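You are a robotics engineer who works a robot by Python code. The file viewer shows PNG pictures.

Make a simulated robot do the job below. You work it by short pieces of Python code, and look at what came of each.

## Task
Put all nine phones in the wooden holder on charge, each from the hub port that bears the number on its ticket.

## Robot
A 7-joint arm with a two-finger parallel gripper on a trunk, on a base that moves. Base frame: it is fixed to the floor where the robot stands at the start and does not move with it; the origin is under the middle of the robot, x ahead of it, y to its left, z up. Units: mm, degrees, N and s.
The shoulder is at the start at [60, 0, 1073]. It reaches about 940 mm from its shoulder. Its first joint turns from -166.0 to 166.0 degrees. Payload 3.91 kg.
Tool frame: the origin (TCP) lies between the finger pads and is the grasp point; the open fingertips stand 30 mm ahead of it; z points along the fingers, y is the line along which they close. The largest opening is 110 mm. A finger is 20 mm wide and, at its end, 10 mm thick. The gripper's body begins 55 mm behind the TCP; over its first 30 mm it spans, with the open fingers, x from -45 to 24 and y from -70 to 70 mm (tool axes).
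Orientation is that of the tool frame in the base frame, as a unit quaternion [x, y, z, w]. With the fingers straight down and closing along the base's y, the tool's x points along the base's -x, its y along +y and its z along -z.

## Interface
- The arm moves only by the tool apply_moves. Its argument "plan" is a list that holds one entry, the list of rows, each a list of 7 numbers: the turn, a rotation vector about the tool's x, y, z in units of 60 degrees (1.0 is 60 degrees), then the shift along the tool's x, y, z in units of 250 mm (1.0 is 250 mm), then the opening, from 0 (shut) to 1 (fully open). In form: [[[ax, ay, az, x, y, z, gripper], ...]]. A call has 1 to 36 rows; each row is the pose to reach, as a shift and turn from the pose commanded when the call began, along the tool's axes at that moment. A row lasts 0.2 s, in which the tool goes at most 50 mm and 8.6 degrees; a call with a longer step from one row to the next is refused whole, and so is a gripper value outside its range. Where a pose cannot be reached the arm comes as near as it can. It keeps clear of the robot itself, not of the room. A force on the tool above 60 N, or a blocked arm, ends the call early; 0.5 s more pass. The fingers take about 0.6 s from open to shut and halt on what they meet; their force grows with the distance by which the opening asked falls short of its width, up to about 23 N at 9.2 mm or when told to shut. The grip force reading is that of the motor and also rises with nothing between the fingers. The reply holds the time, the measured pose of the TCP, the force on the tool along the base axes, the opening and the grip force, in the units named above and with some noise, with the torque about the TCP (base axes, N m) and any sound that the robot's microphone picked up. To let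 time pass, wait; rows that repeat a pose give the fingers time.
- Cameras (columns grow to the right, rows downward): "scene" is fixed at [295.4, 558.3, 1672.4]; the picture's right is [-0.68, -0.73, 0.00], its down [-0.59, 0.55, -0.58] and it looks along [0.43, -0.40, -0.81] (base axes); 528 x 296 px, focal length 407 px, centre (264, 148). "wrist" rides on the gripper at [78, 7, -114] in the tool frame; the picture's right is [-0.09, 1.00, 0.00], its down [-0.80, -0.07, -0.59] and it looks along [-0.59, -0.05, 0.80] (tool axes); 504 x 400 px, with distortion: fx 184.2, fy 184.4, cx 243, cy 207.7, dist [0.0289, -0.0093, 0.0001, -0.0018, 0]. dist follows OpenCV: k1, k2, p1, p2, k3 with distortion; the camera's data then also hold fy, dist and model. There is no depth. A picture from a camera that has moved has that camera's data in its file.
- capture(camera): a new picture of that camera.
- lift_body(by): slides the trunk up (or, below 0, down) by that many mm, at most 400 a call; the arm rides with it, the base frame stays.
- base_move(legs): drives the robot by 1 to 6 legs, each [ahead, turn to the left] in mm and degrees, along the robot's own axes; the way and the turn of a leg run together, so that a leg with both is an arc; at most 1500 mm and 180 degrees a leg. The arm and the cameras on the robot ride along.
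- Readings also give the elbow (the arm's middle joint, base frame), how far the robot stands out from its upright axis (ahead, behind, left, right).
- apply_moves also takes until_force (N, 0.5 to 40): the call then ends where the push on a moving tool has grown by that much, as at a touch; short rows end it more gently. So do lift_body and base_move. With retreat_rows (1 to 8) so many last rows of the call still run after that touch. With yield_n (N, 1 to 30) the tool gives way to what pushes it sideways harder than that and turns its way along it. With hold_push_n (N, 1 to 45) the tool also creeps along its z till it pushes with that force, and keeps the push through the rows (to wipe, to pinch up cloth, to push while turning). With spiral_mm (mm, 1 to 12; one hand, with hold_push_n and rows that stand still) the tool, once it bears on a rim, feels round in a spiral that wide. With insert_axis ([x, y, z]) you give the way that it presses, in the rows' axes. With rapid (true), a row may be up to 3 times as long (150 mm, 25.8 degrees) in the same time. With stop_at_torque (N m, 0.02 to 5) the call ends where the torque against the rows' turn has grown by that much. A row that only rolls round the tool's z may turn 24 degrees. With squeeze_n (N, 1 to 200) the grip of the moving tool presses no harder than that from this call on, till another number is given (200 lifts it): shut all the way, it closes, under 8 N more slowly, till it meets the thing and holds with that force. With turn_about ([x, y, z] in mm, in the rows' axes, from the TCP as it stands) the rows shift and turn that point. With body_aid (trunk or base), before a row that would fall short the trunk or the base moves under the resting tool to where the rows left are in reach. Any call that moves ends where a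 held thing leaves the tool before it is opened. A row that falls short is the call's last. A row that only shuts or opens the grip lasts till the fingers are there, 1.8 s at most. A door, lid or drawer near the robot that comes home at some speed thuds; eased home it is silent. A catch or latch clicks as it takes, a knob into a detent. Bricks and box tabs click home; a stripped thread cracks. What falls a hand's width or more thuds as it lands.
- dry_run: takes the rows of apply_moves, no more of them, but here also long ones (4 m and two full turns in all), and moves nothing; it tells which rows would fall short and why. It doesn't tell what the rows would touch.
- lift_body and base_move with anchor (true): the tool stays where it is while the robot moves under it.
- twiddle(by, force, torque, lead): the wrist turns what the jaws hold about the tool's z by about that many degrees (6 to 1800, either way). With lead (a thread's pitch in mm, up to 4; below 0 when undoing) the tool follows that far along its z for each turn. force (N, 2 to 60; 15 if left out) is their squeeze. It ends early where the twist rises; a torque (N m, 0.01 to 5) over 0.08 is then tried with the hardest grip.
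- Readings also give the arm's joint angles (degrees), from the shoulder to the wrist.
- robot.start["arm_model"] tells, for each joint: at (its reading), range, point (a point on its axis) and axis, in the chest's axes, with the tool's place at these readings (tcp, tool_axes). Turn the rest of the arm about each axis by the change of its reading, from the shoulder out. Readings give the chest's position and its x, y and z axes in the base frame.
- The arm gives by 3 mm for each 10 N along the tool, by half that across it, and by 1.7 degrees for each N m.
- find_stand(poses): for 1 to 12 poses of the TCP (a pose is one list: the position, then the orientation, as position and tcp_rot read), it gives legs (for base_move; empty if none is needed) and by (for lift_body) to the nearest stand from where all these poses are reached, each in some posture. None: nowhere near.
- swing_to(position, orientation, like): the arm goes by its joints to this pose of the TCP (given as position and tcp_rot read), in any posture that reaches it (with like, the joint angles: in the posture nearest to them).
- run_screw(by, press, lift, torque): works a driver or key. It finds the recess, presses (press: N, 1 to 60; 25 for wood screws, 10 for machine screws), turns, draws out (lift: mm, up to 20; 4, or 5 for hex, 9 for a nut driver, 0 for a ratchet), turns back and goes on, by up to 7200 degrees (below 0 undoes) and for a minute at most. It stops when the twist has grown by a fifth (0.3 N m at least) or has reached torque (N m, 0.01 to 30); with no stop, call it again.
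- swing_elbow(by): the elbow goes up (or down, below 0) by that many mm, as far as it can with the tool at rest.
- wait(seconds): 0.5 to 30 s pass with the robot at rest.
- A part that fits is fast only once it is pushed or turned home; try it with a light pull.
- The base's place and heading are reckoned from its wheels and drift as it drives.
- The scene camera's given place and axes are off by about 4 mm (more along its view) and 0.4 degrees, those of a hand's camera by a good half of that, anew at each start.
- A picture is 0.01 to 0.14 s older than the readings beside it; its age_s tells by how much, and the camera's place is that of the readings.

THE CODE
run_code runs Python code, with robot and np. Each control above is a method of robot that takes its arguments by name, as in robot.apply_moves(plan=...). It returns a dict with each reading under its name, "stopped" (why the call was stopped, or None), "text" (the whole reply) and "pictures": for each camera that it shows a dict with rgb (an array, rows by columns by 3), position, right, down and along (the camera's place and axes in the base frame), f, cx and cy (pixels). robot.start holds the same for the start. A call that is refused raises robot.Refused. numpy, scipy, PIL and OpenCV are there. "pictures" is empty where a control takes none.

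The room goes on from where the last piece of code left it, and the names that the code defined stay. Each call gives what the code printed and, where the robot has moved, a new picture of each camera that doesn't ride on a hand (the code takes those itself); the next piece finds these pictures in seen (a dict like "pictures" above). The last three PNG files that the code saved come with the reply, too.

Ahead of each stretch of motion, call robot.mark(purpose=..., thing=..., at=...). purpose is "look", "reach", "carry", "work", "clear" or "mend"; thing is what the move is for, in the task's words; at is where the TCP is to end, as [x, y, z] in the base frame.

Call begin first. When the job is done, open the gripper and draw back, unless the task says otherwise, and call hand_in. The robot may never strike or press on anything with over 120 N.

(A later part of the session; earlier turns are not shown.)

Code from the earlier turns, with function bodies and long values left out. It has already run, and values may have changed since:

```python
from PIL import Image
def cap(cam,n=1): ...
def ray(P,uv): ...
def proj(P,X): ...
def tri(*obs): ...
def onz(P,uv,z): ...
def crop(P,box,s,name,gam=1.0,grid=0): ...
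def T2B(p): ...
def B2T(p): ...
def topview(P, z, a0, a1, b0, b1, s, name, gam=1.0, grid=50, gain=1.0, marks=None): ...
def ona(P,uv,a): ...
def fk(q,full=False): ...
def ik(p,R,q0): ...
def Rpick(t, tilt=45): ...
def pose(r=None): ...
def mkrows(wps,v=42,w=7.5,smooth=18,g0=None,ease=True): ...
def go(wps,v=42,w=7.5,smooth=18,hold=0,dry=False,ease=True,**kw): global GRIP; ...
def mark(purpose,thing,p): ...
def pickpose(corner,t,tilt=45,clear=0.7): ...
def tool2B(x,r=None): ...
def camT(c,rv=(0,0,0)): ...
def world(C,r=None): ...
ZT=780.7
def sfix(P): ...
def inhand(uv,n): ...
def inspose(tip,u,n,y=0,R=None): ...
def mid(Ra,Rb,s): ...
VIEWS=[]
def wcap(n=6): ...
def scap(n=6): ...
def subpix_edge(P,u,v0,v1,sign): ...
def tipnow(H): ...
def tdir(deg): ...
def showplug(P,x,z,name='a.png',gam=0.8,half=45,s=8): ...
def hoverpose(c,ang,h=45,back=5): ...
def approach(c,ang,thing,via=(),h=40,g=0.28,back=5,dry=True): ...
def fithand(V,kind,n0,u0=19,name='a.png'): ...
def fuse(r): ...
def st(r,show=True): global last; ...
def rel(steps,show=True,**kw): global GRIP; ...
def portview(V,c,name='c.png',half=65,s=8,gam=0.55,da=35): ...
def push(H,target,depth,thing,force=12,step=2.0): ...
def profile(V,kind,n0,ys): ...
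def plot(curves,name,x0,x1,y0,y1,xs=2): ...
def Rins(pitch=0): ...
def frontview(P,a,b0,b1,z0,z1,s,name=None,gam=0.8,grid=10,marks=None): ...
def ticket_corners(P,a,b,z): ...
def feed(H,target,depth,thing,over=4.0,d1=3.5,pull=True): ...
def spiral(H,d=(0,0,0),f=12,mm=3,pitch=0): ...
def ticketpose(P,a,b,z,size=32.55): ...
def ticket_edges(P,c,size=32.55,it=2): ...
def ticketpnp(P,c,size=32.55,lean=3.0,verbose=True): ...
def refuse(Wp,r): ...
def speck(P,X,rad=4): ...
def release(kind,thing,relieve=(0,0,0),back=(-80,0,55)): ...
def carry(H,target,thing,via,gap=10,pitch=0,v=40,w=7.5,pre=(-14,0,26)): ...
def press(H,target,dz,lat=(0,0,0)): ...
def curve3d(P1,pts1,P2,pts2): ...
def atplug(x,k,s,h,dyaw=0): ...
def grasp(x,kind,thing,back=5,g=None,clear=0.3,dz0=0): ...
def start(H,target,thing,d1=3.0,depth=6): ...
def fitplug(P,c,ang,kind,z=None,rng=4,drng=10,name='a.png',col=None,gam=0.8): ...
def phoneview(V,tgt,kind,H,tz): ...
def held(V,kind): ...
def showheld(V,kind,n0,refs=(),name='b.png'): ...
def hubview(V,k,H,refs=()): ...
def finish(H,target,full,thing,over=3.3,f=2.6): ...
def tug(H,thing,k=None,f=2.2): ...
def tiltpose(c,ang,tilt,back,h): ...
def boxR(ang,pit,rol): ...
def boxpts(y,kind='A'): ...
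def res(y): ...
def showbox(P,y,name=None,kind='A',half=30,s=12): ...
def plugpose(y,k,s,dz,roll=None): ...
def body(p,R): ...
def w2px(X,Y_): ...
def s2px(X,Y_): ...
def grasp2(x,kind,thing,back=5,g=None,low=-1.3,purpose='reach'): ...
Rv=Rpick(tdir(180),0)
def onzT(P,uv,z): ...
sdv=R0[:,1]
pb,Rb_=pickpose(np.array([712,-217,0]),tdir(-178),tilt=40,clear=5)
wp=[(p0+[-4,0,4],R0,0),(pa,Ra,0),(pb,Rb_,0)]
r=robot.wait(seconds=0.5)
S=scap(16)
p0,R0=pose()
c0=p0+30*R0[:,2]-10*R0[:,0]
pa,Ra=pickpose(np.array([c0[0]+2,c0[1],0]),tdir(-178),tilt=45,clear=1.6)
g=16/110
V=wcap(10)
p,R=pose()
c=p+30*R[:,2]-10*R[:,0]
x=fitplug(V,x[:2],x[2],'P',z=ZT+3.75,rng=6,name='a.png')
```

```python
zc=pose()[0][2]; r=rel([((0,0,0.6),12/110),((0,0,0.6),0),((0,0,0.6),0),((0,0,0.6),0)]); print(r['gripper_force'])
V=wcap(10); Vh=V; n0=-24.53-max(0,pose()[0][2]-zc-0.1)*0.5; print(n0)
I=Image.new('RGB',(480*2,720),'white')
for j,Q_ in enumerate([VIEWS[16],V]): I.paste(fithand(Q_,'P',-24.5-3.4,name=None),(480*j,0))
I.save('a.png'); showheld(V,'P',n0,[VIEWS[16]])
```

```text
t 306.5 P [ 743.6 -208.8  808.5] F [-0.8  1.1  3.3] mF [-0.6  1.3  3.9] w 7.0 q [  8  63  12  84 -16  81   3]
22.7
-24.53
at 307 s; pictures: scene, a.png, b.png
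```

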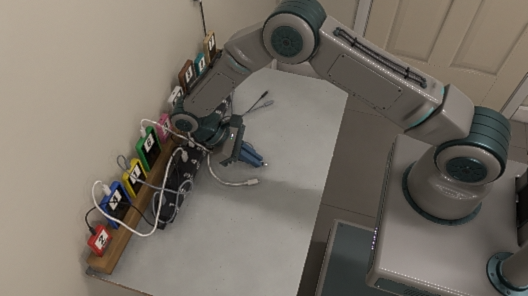

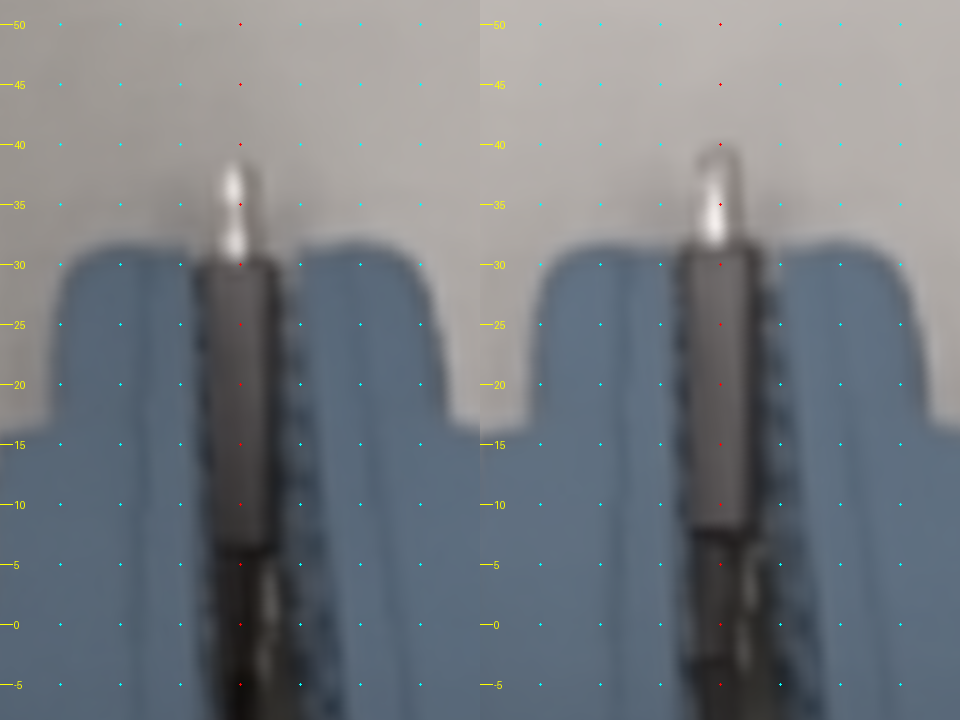

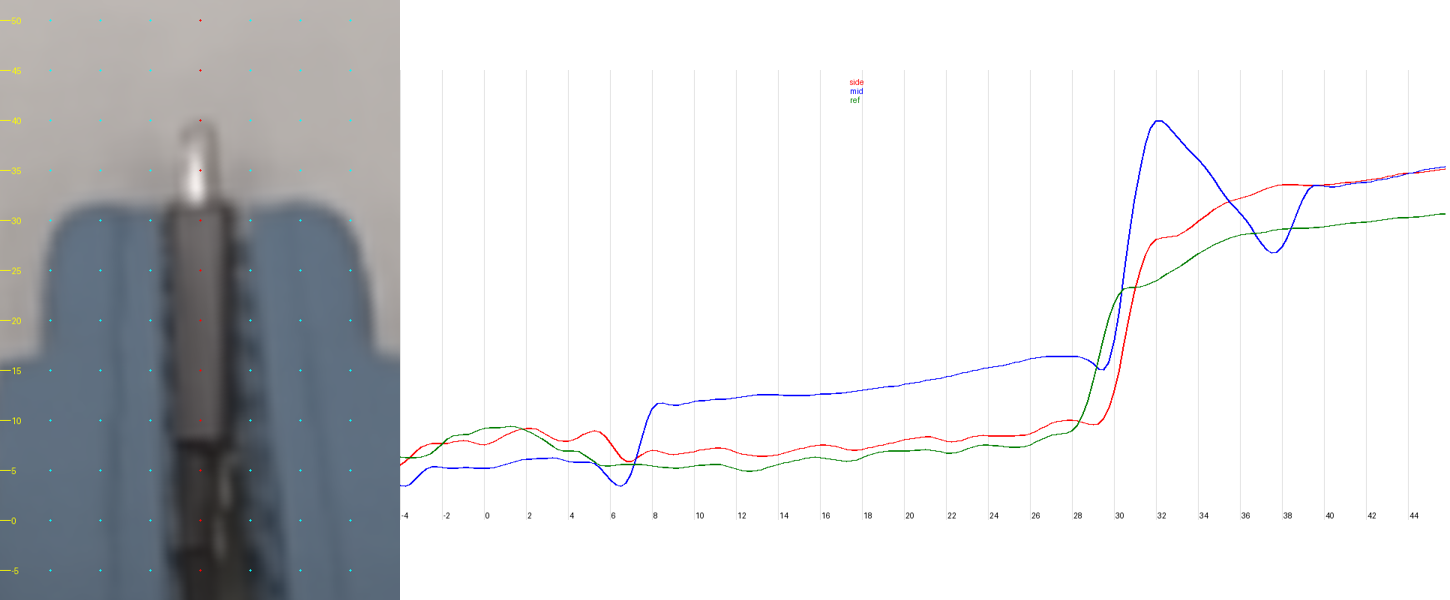

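```python
pitch=0.5; H=(39.8,0.2,-24.6); p0,R0=pose(); R1=Rins(pitch); tg=np.array([971.0,-193,896])
wp=[(p0+[-6,-2,40],mid(R0,R1,0.05),0),((748,-218,915),mid(R0,R1,0.5),0),((805,-222,962),mid(R0,R1,0.88),0),((880,-208,972),R1,0)]
r=go(wp,dry=True,w=6.5)
if 'every row is in reach' in r['text']:
    mark('carry','black pin plug of port 3 to the pink phone',inspose(tg+[0,0,7],H[0],H[2],H[1],R=R1)[0])
    r=go(wp,w=6.5); V=wcap(8); crop(V,(0,0,504,400),2.5,'w.png',0.7); fithand(V,'P',-24.5-3.4,name='a.png')
    S=scap(10); crop(S,(110,70,330,230),7,'s.png',0.7); print(ticketpnp(V,[968,-193,871],lean=0.5))
```

```text
16 every row is in reach
t 310.2 P [ 878.1 -207.6  972.9] F [-0.5  0.8 -0.5] mF None w 7.0 q [  3  28   0 120 -13 -12  10]
ticket [ 966.8 -194.2  871.6    2.5   -0.1    0.6] n 22 rms 0.11
[ 966.8 -194.2  871.6    2.5   -0.1    0.6]
at 310 s; pictures: scene, w.png, a.png, s.png
```

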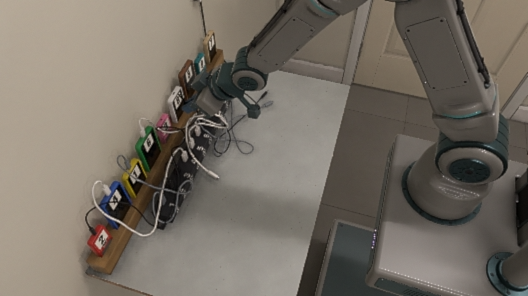

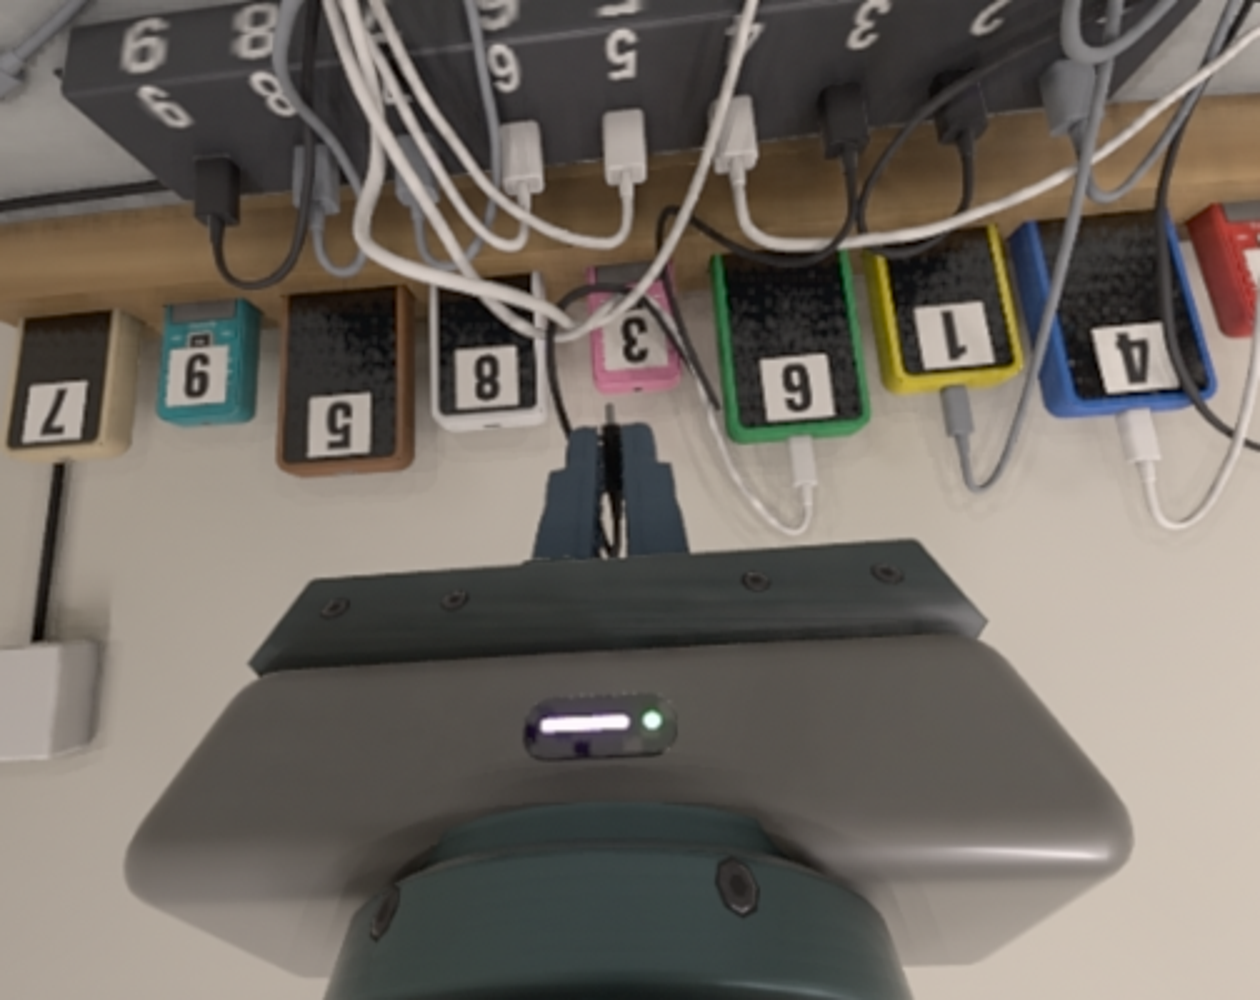

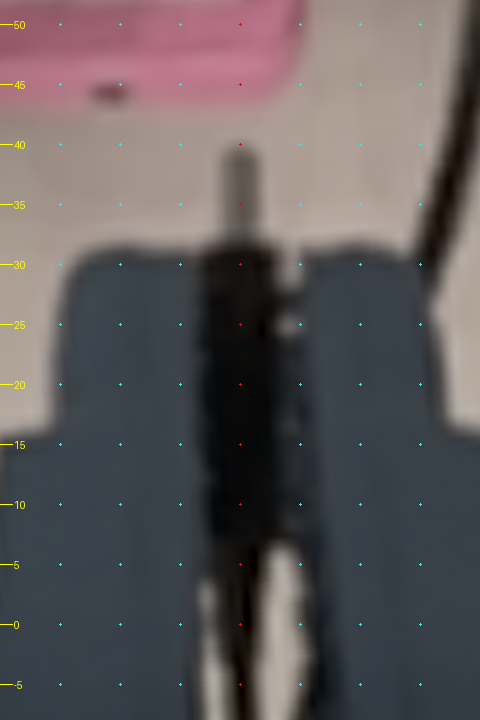

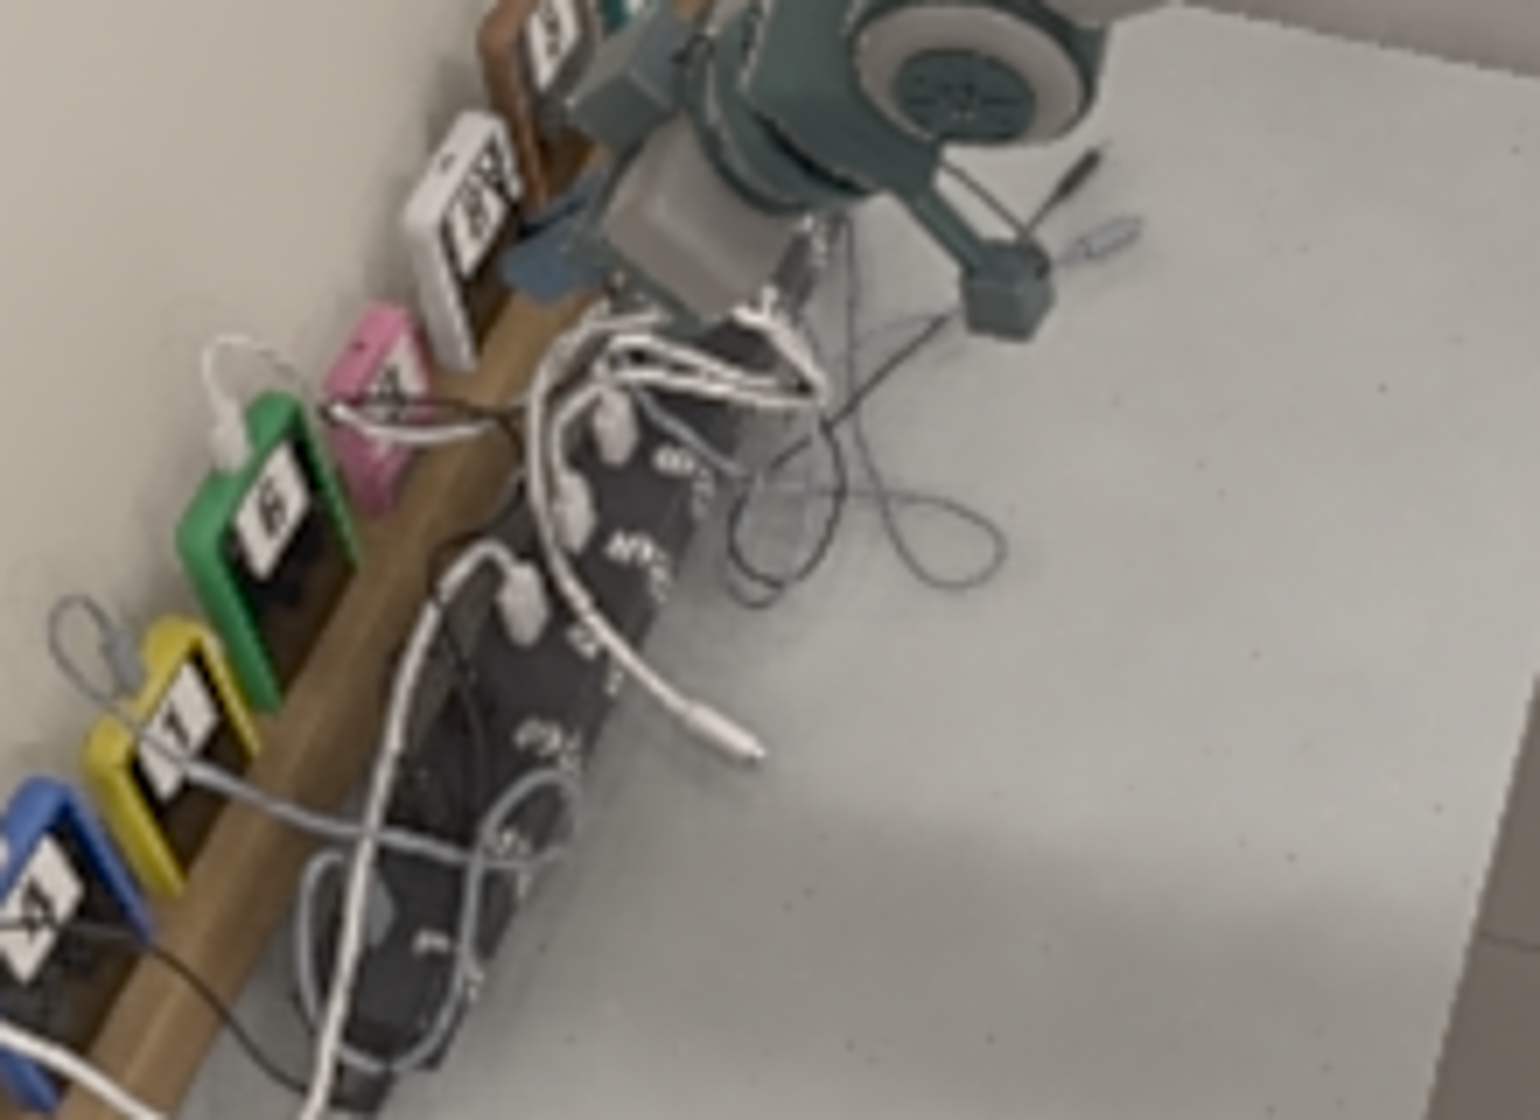

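```python
H=(39.7,0.0,-24.6); tg=np.array([970.8,-194,896])
V=carry(H,tg,'black pin plug of port 3 to the pink phone',[],gap=6,pitch=pitch,pre=(-12,-2,22),v=22)
print(phoneview(V,tg,'P',(H[0],H[1],H[2]-3.4),871)); crop(V,(0,0,504,400),2.5,'w.png',0.7)
print(ticketpnp(VIEWS[18],[968,121,871],lean=0.5))
portview(VIEWS[18],np.array([970.8,121.5,896]),'c.png',half=30,s=14,gam=0.8,da=15)
```

```text
6 every row is in reach
t 311.7 P [ 948.2 -195.2  941.5] F [-0.5  0.4 -0.5] mF None w 7.0 q [  0  38  -1 106 -11  -9  10]
tip [ 972.6 -195.2  901.7]
ticket [ 968.3 -195.1  870.9   -2.5   -0.1   -2.1] n 41 rms 0.19
[ 968.3 -195.1  870.9   -2.5   -0.1   -2.1]
ticket [969.  121.4 870.1  -0.2  -0.7  -0.4] n 76 rms 0.10
[969.  121.4 870.1  -0.2  -0.7  -0.4]
at 312 s; pictures: scene, b.png, w.png, c.png
```

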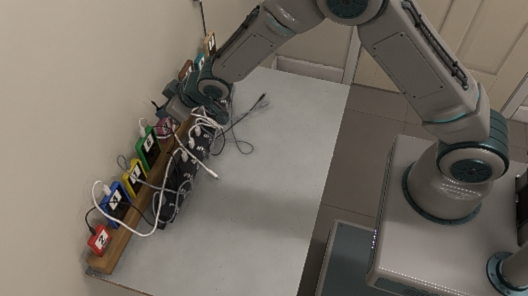

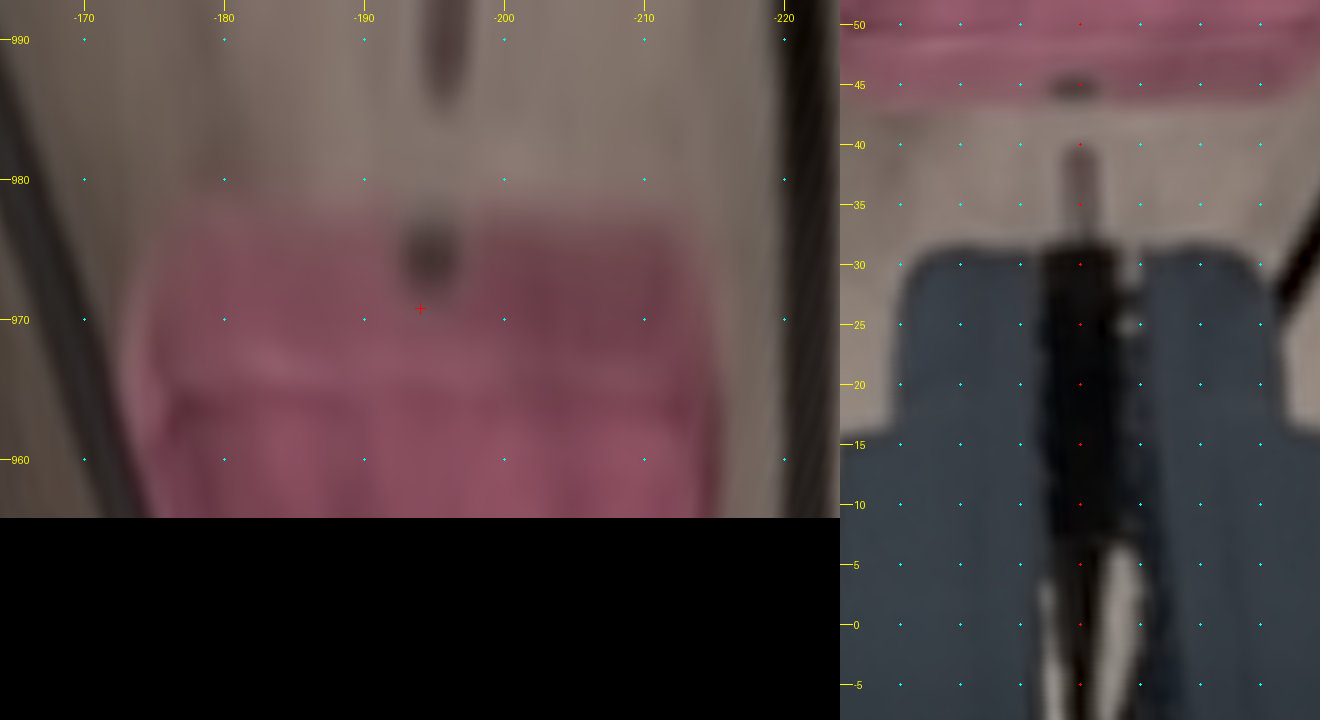

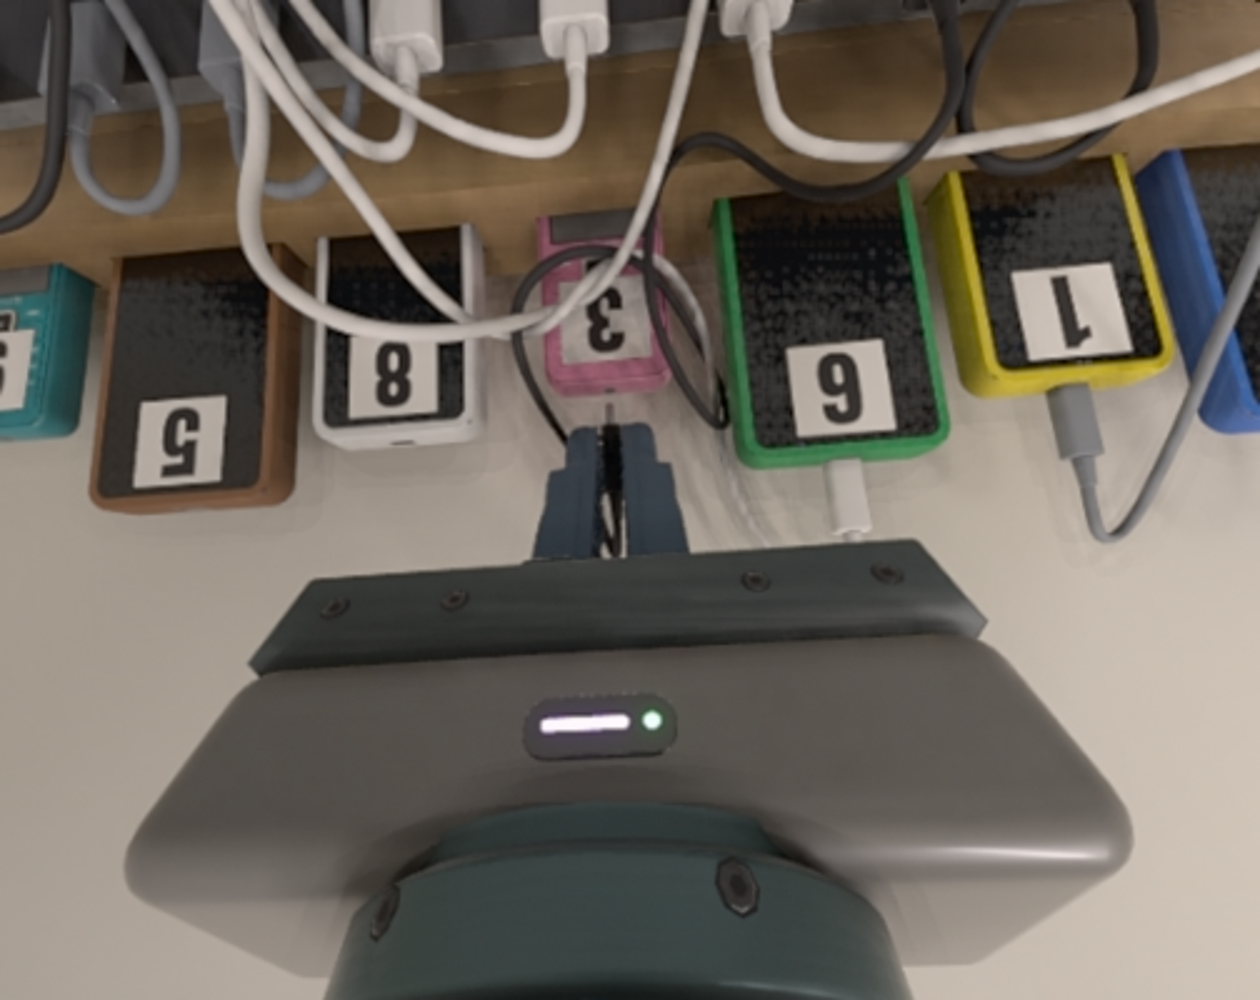

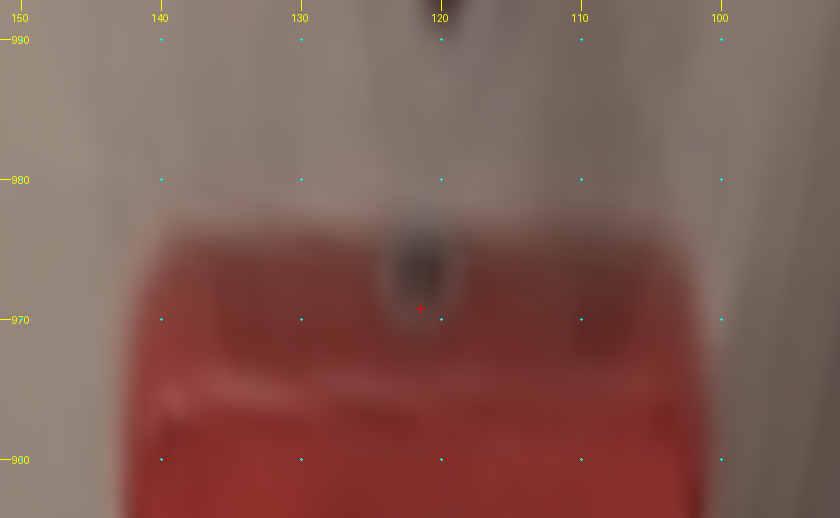

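```python
tg=np.array([970.9,-194.8,896]); mark('work','pin plug into the pink phone',pose()[0]+[-1.5,0,-14])
d=tg+[0,0,2.6]-tipnow(H); rel([(d*.6,0),(d,0),(d,0)]); print(tipnow(H))
dep=start(H,tg,'pin plug into the pink phone',d1=2.6,depth=8.5)
V=wcap(8); I=Image.new('RGB',(1600,700)); I.paste(crop(V,(205,135,285,205),10,None,0.7,5),(0,0)); I.paste(crop(VIEWS[22],(205,135,285,205),10,None,0.7,5),(800,0)); I.save('a.png')
```

```text
t 312.7 P [ 946.7 -195.2  938.2] F [-0.3 -0.9 -0.6] mF None w 7.0 q [  0  38  -1 107 -11 -10  10]
[ 971.1 -195.3  898.3]
t 313.6 P [ 945.8 -195.4  933.9] F [0.5 0.2 3. ] mF [-0.3 -0.7  2.8] w 7.0 q [  0  39  -2 107 -10 -11  10]
start: tip [ 970.3 -195.4  894.1] depth 1.9
at 314 s; pictures: scene, a.png
```

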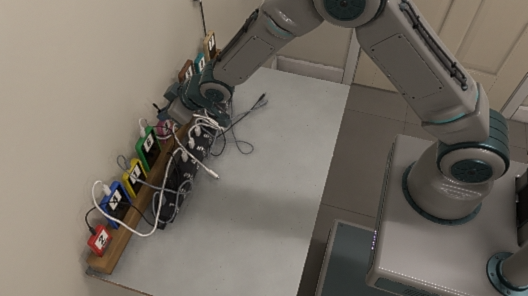

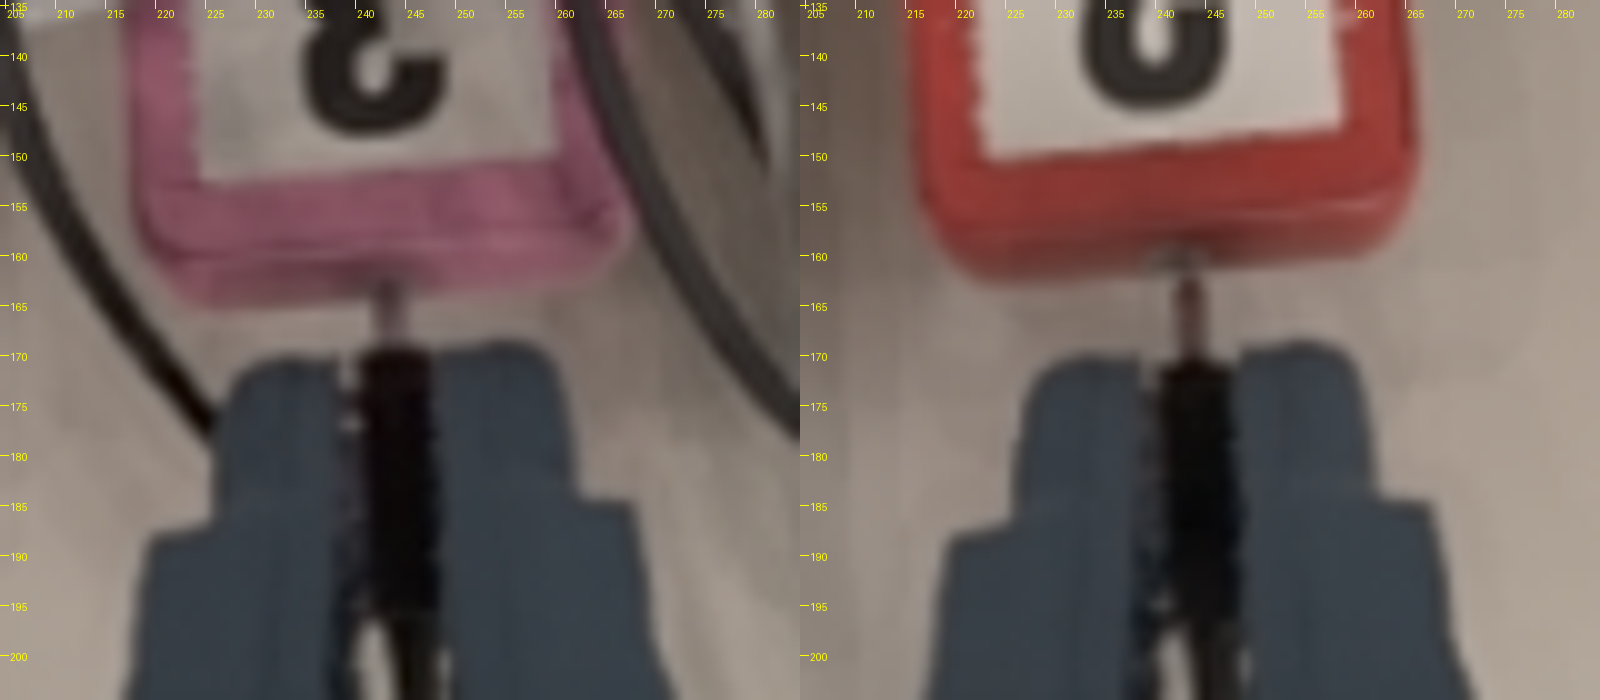

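```python
def seat(H,tg,dz,thing,pull=1.0):
    F=B2T(last['mean force'])
    r=press(H,tg,dz,lat=[F[0]*.25,F[1]*.25,0]); Vp=wcap(6); ok='snap' in r['text']; F=B2T(last['mean force'])
    if ok:
        z0=tipnow(H)[2]; e=(F[2]+pull)/2.15
        mark('work','light pull on '+thing,pose()[0]+[0,0,0.5]); d=np.array([0.1*e,0,e])
        r=rel([(d*.6,0),(d,0),(d,0),(d,0)]); F=B2T(r['mean force']); print('rose %.1f'%(tipnow(H)[2]-z0))
    else: print('NO SNAP')
    V=wcap(6)
    I=Image.new('RGB',(1280,560));I.paste(crop(Vp,(205,135,285,205),8,None,0.7,5),(0,0));I.paste(crop(V,(205,135,285,205),8,None,0.7,5),(640,0));I.save('a.png')
    return F
F=seat(H,tg,9.0,'the pin plug in the pink phone',pull=1.0)
```

```text
t 314.9 P [ 945.2 -194.7  926.7] F [ 1.9 -0.5  7.8] mF [ 2.1 -0.4  7.4] w 7.0 q [ -1  39  -2 107 -10 -12   9]
    ['heard: snap']
pressed: tip [ 970.  -194.7  887.2] depth 8.8
t 315.8 P [ 945.4 -195.6  927.8] F [ 0.8 -0.3 -1.3] mF [0.2 0.2 0.3] w 7.0 q [  0  39  -1 107 -10 -11  10]
rose 0.7
at 316 s; pictures: scene, a.png
```

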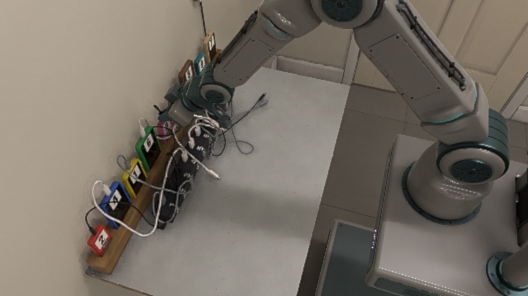

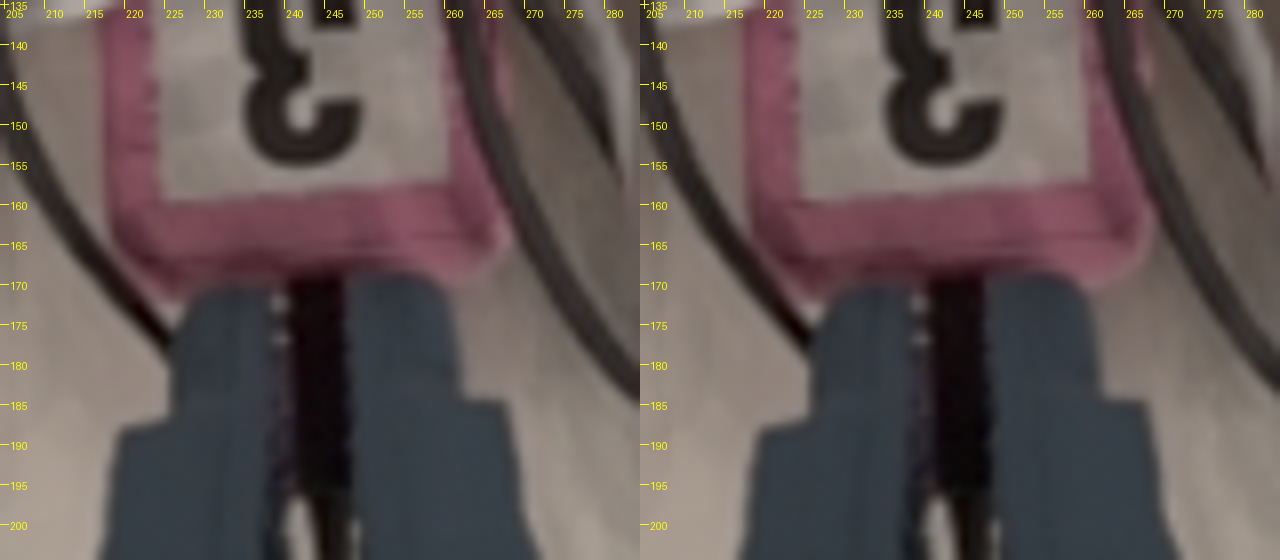

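```python
z0=tipnow(H)[2]; Vp=VIEWS[-1]; r=rel([((0.05,0,0.7),0)]*3); F=B2T(r['mean force']); rose=tipnow(H)[2]-z0; print('rose',rose); V=wcap(6)
d=np.abs(V['rgb'][140:200,222:262]-Vp['rgb'][140:200,222:262]).mean(); print('change',d)
if d<4:
    wp=release('P','pin plug in the pink phone',(0,0,min(F[2]/2.5,0)-max(rose,0)*0.7),(-170,20,40))
    p0,R0=pose(); g=wp[0][2]
    go([(p0+[-32,0,28],R0,g),(p0+[-90,5,52],mid(R0,Rv,0.12),g),(p0+[-175,25,35],mid(R0,Rv,0.45),g)],v=36)
    V=wcap(12); S=scap(12)
    crop(V,(0,0,504,400),2.8,None,0.7).rotate(180).save('w.png')
    crop(S,(100,70,310,230),7,'s.png',0.7)
```

```text
t 316.5 P [ 945.2 -195.   929.1] F [-0.4 -0.1 -0.3] mF [ 0.1 -0.3 -1.3] w 7.0 q [  0  39  -2 107 -10 -11  10]
rose 1.3166755534639378
change 2.2916205
t 319.1 P [ 768.6 -169.3  962.7] F [-0.6  0.9 -0.5] mF None w 21.1 q [ -1  18   2 129  -9   8  11]
at 320 s; pictures: scene, w.png, s.png
```

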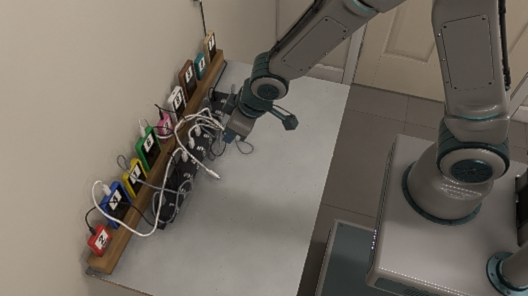

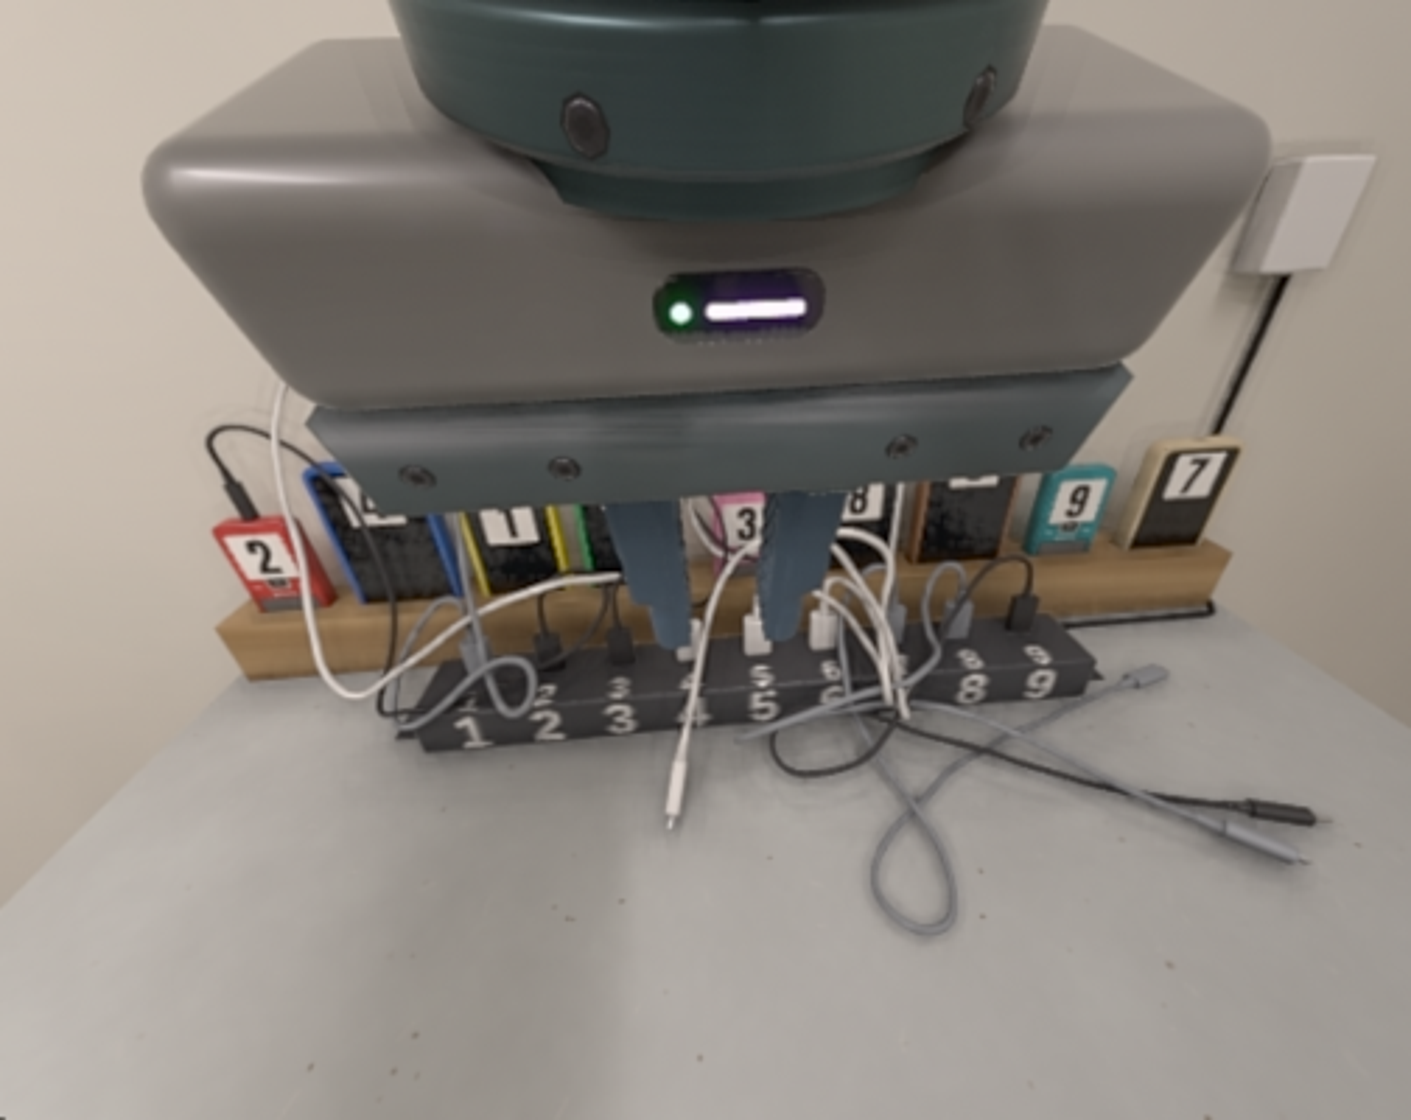

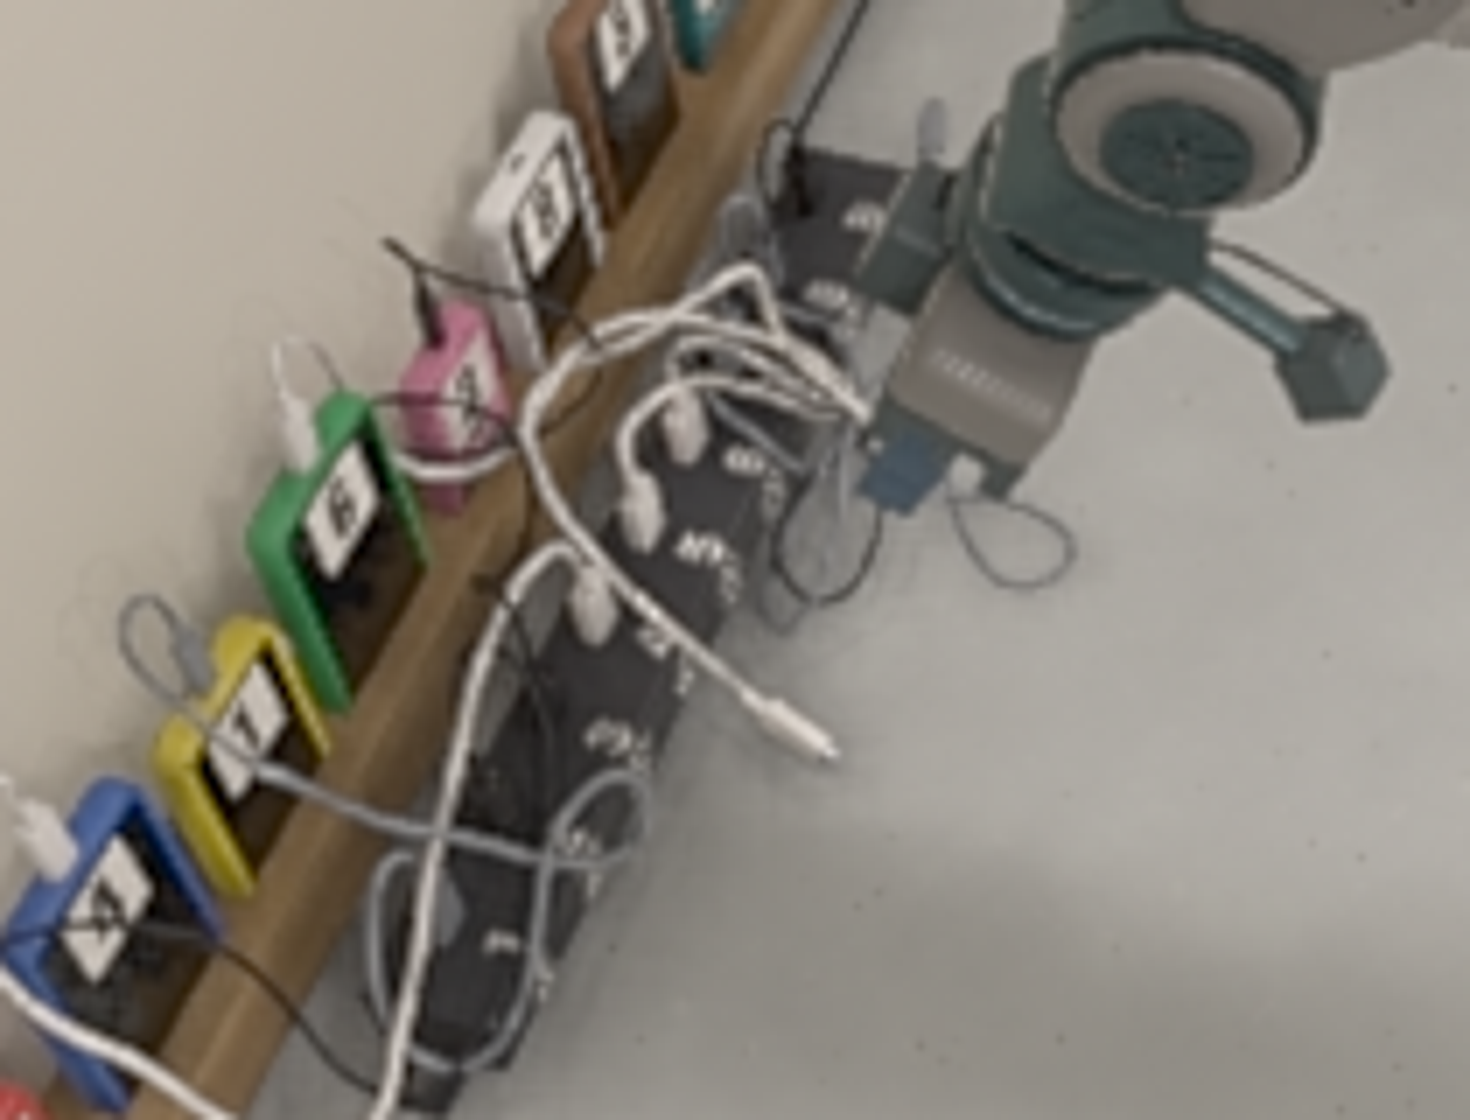

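```python
Vfar=V; V=wcap(16); Vfar=V; S=scap(24)
I=Image.new('RGB',(1700,1000)); I.paste(crop(V,(240,92,290,154),16,None,0.8,5),(0,0)); I.paste(crop(S,(190,150,235,190),19,None,0.8,5),(820,0)); I.save('a.png')
print(B2T(V['position']))
crop(V,(140,100,290,220),9,None,0.6).rotate(180).save('w.png')
```

```text
[ 650.6 -163.1 1036.3]
at 320 s; pictures: a.png, w.png
```

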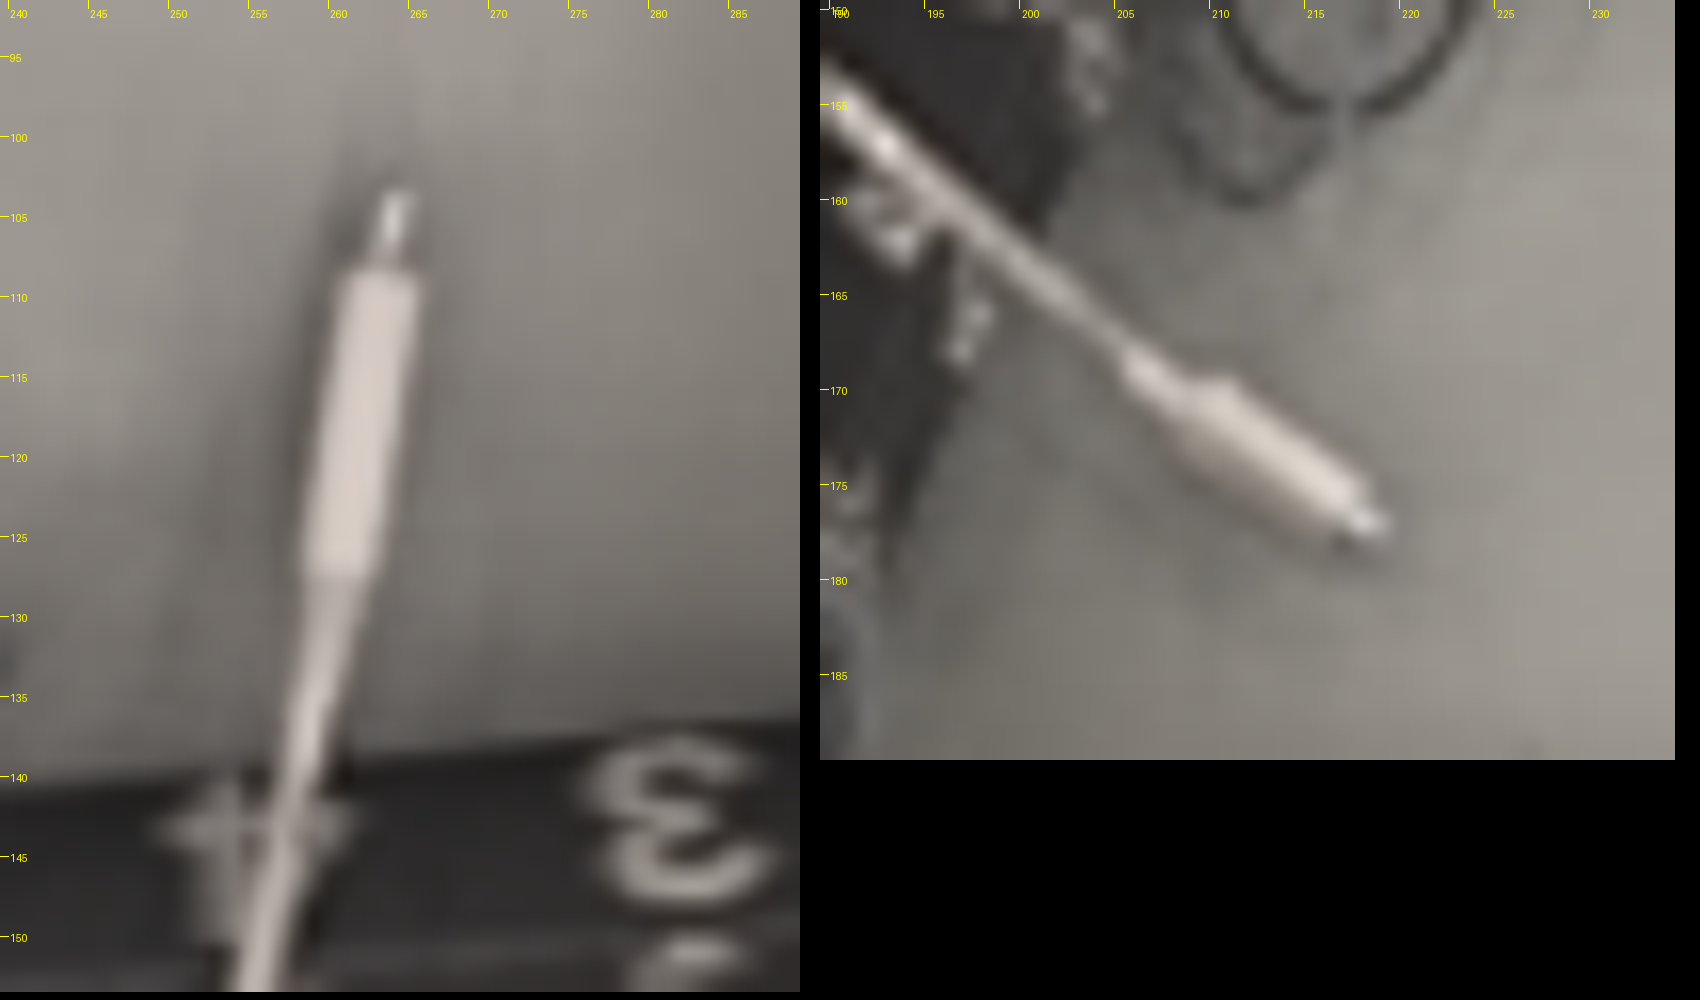

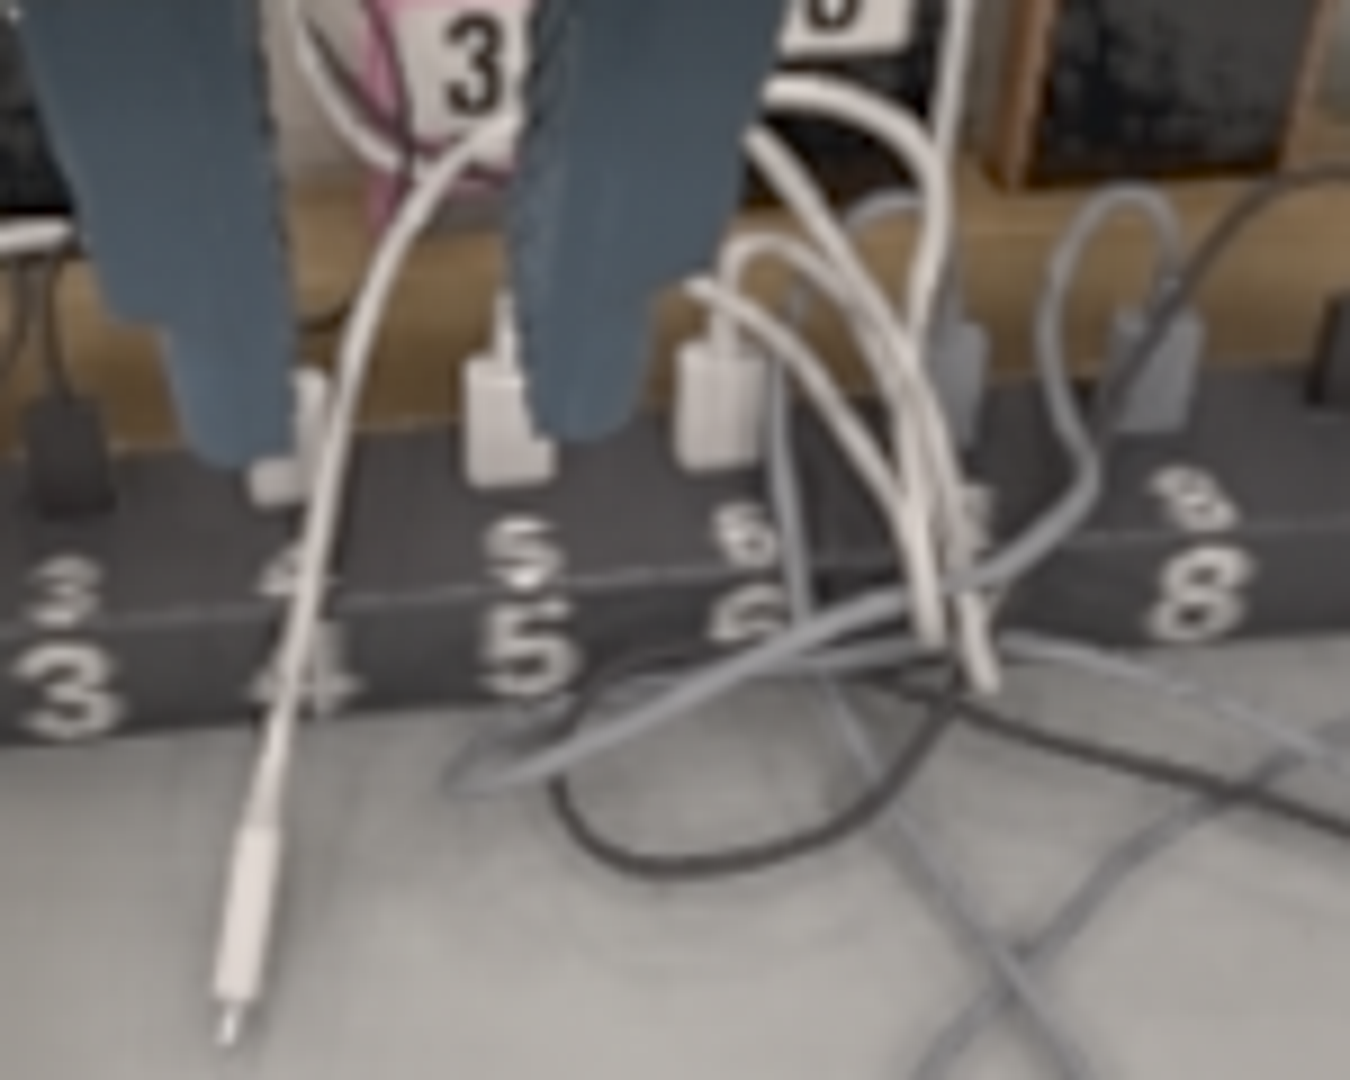

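```python
Q={}
for n_,a_,b_ in [('tip',(264.2,103.6),(218.6,177.6)),('front',(263.3,108.9),(216.8,176.2)),('rear',(260.7,127.5),(209.3,171.3))]:
    X,e=tri((V,np.array(a_)),(S,np.array(b_))); Q[n_]=B2T(X); print(n_,B2T(X),round(B2T(X)[2]-ZT,1),e)
d=Q['front']-Q['rear']; print(np.linalg.norm(d),np.degrees(np.arctan2(d[1],d[0])),np.degrees(np.arcsin(-d[2]/np.linalg.norm(d))))
def s7(X,Y_): return (100+X/7-.5,70+Y_/7-.5)
def w9(X,Y_): return (290-X/9-.5,220-Y_/9-.5)
curve3d(V,[w9(275,760),w9(300,640),w9(325,490),w9(355,350),w9(400,240),w9(470,155)],S,[s7(750,700),s7(660,620),s7(570,530),s7(530,460),s7(525,410),s7(560,360),s7(620,325)])
print(onzT(V,(264.2,103.6),ZT+3))
for zf in (5,7):
    f=onzT(V,(263.3,108.9),ZT+zf); print(f,[(zr,round(float(np.linalg.norm(onzT(V,(260.7,127.5),ZT+zf+zr)-f)),1)) for zr in (4,8,12,16,20,24)])
```

```text
tip [ 807.6 -138.9  790.2] 9.5 [array([-0.3,  0.8]), array([0.3, 0.3])]
front [ 812.9 -140.2  792.9] 12.2 [array([-0.2,  0.6]), array([0.2, 0.2])]
rear [ 834.4 -144.1  801.7] 21.0 [array([ 0.1, -0.1]), array([-0. , -0.1])]
23.51580695166686 169.70624047108495 21.994879716140368
(258.94444444444446, 135.05555555555554) [ 844.7 -146.9  804.9] 0.4
(256.1666666666667, 148.38888888888889) [ 862.4 -152.3  814. ] 0.1
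(253.38888888888889, 165.05555555555554) [ 883.3 -158.1  828.6] 0.3
(250.05555555555554, 180.61111111111111) [ 905.7 -165.7  843.1] 0.3
(245.05555555555554, 192.83333333333334) [ 923.4 -175.9  855.4] 0.1
(237.27777777777777, 202.27777777777777) [ 938.  -191.6  865. ] 0.0
[ 810.5 -137.9  783.7]
[ 816.9 -139.2  785.7] [(4, 27.7), (8, 25.6), (12, 24.5), (16, 24.4), (20, 25.3), (24, 27.2)]
[ 815.5 -139.4  787.7] [(4, 27.4), (8, 25.4), (12, 24.3), (16, 24.2), (20, 25.1), (24, 27.1)]
at 320 s; pictures: none, as the robot has not moved
```

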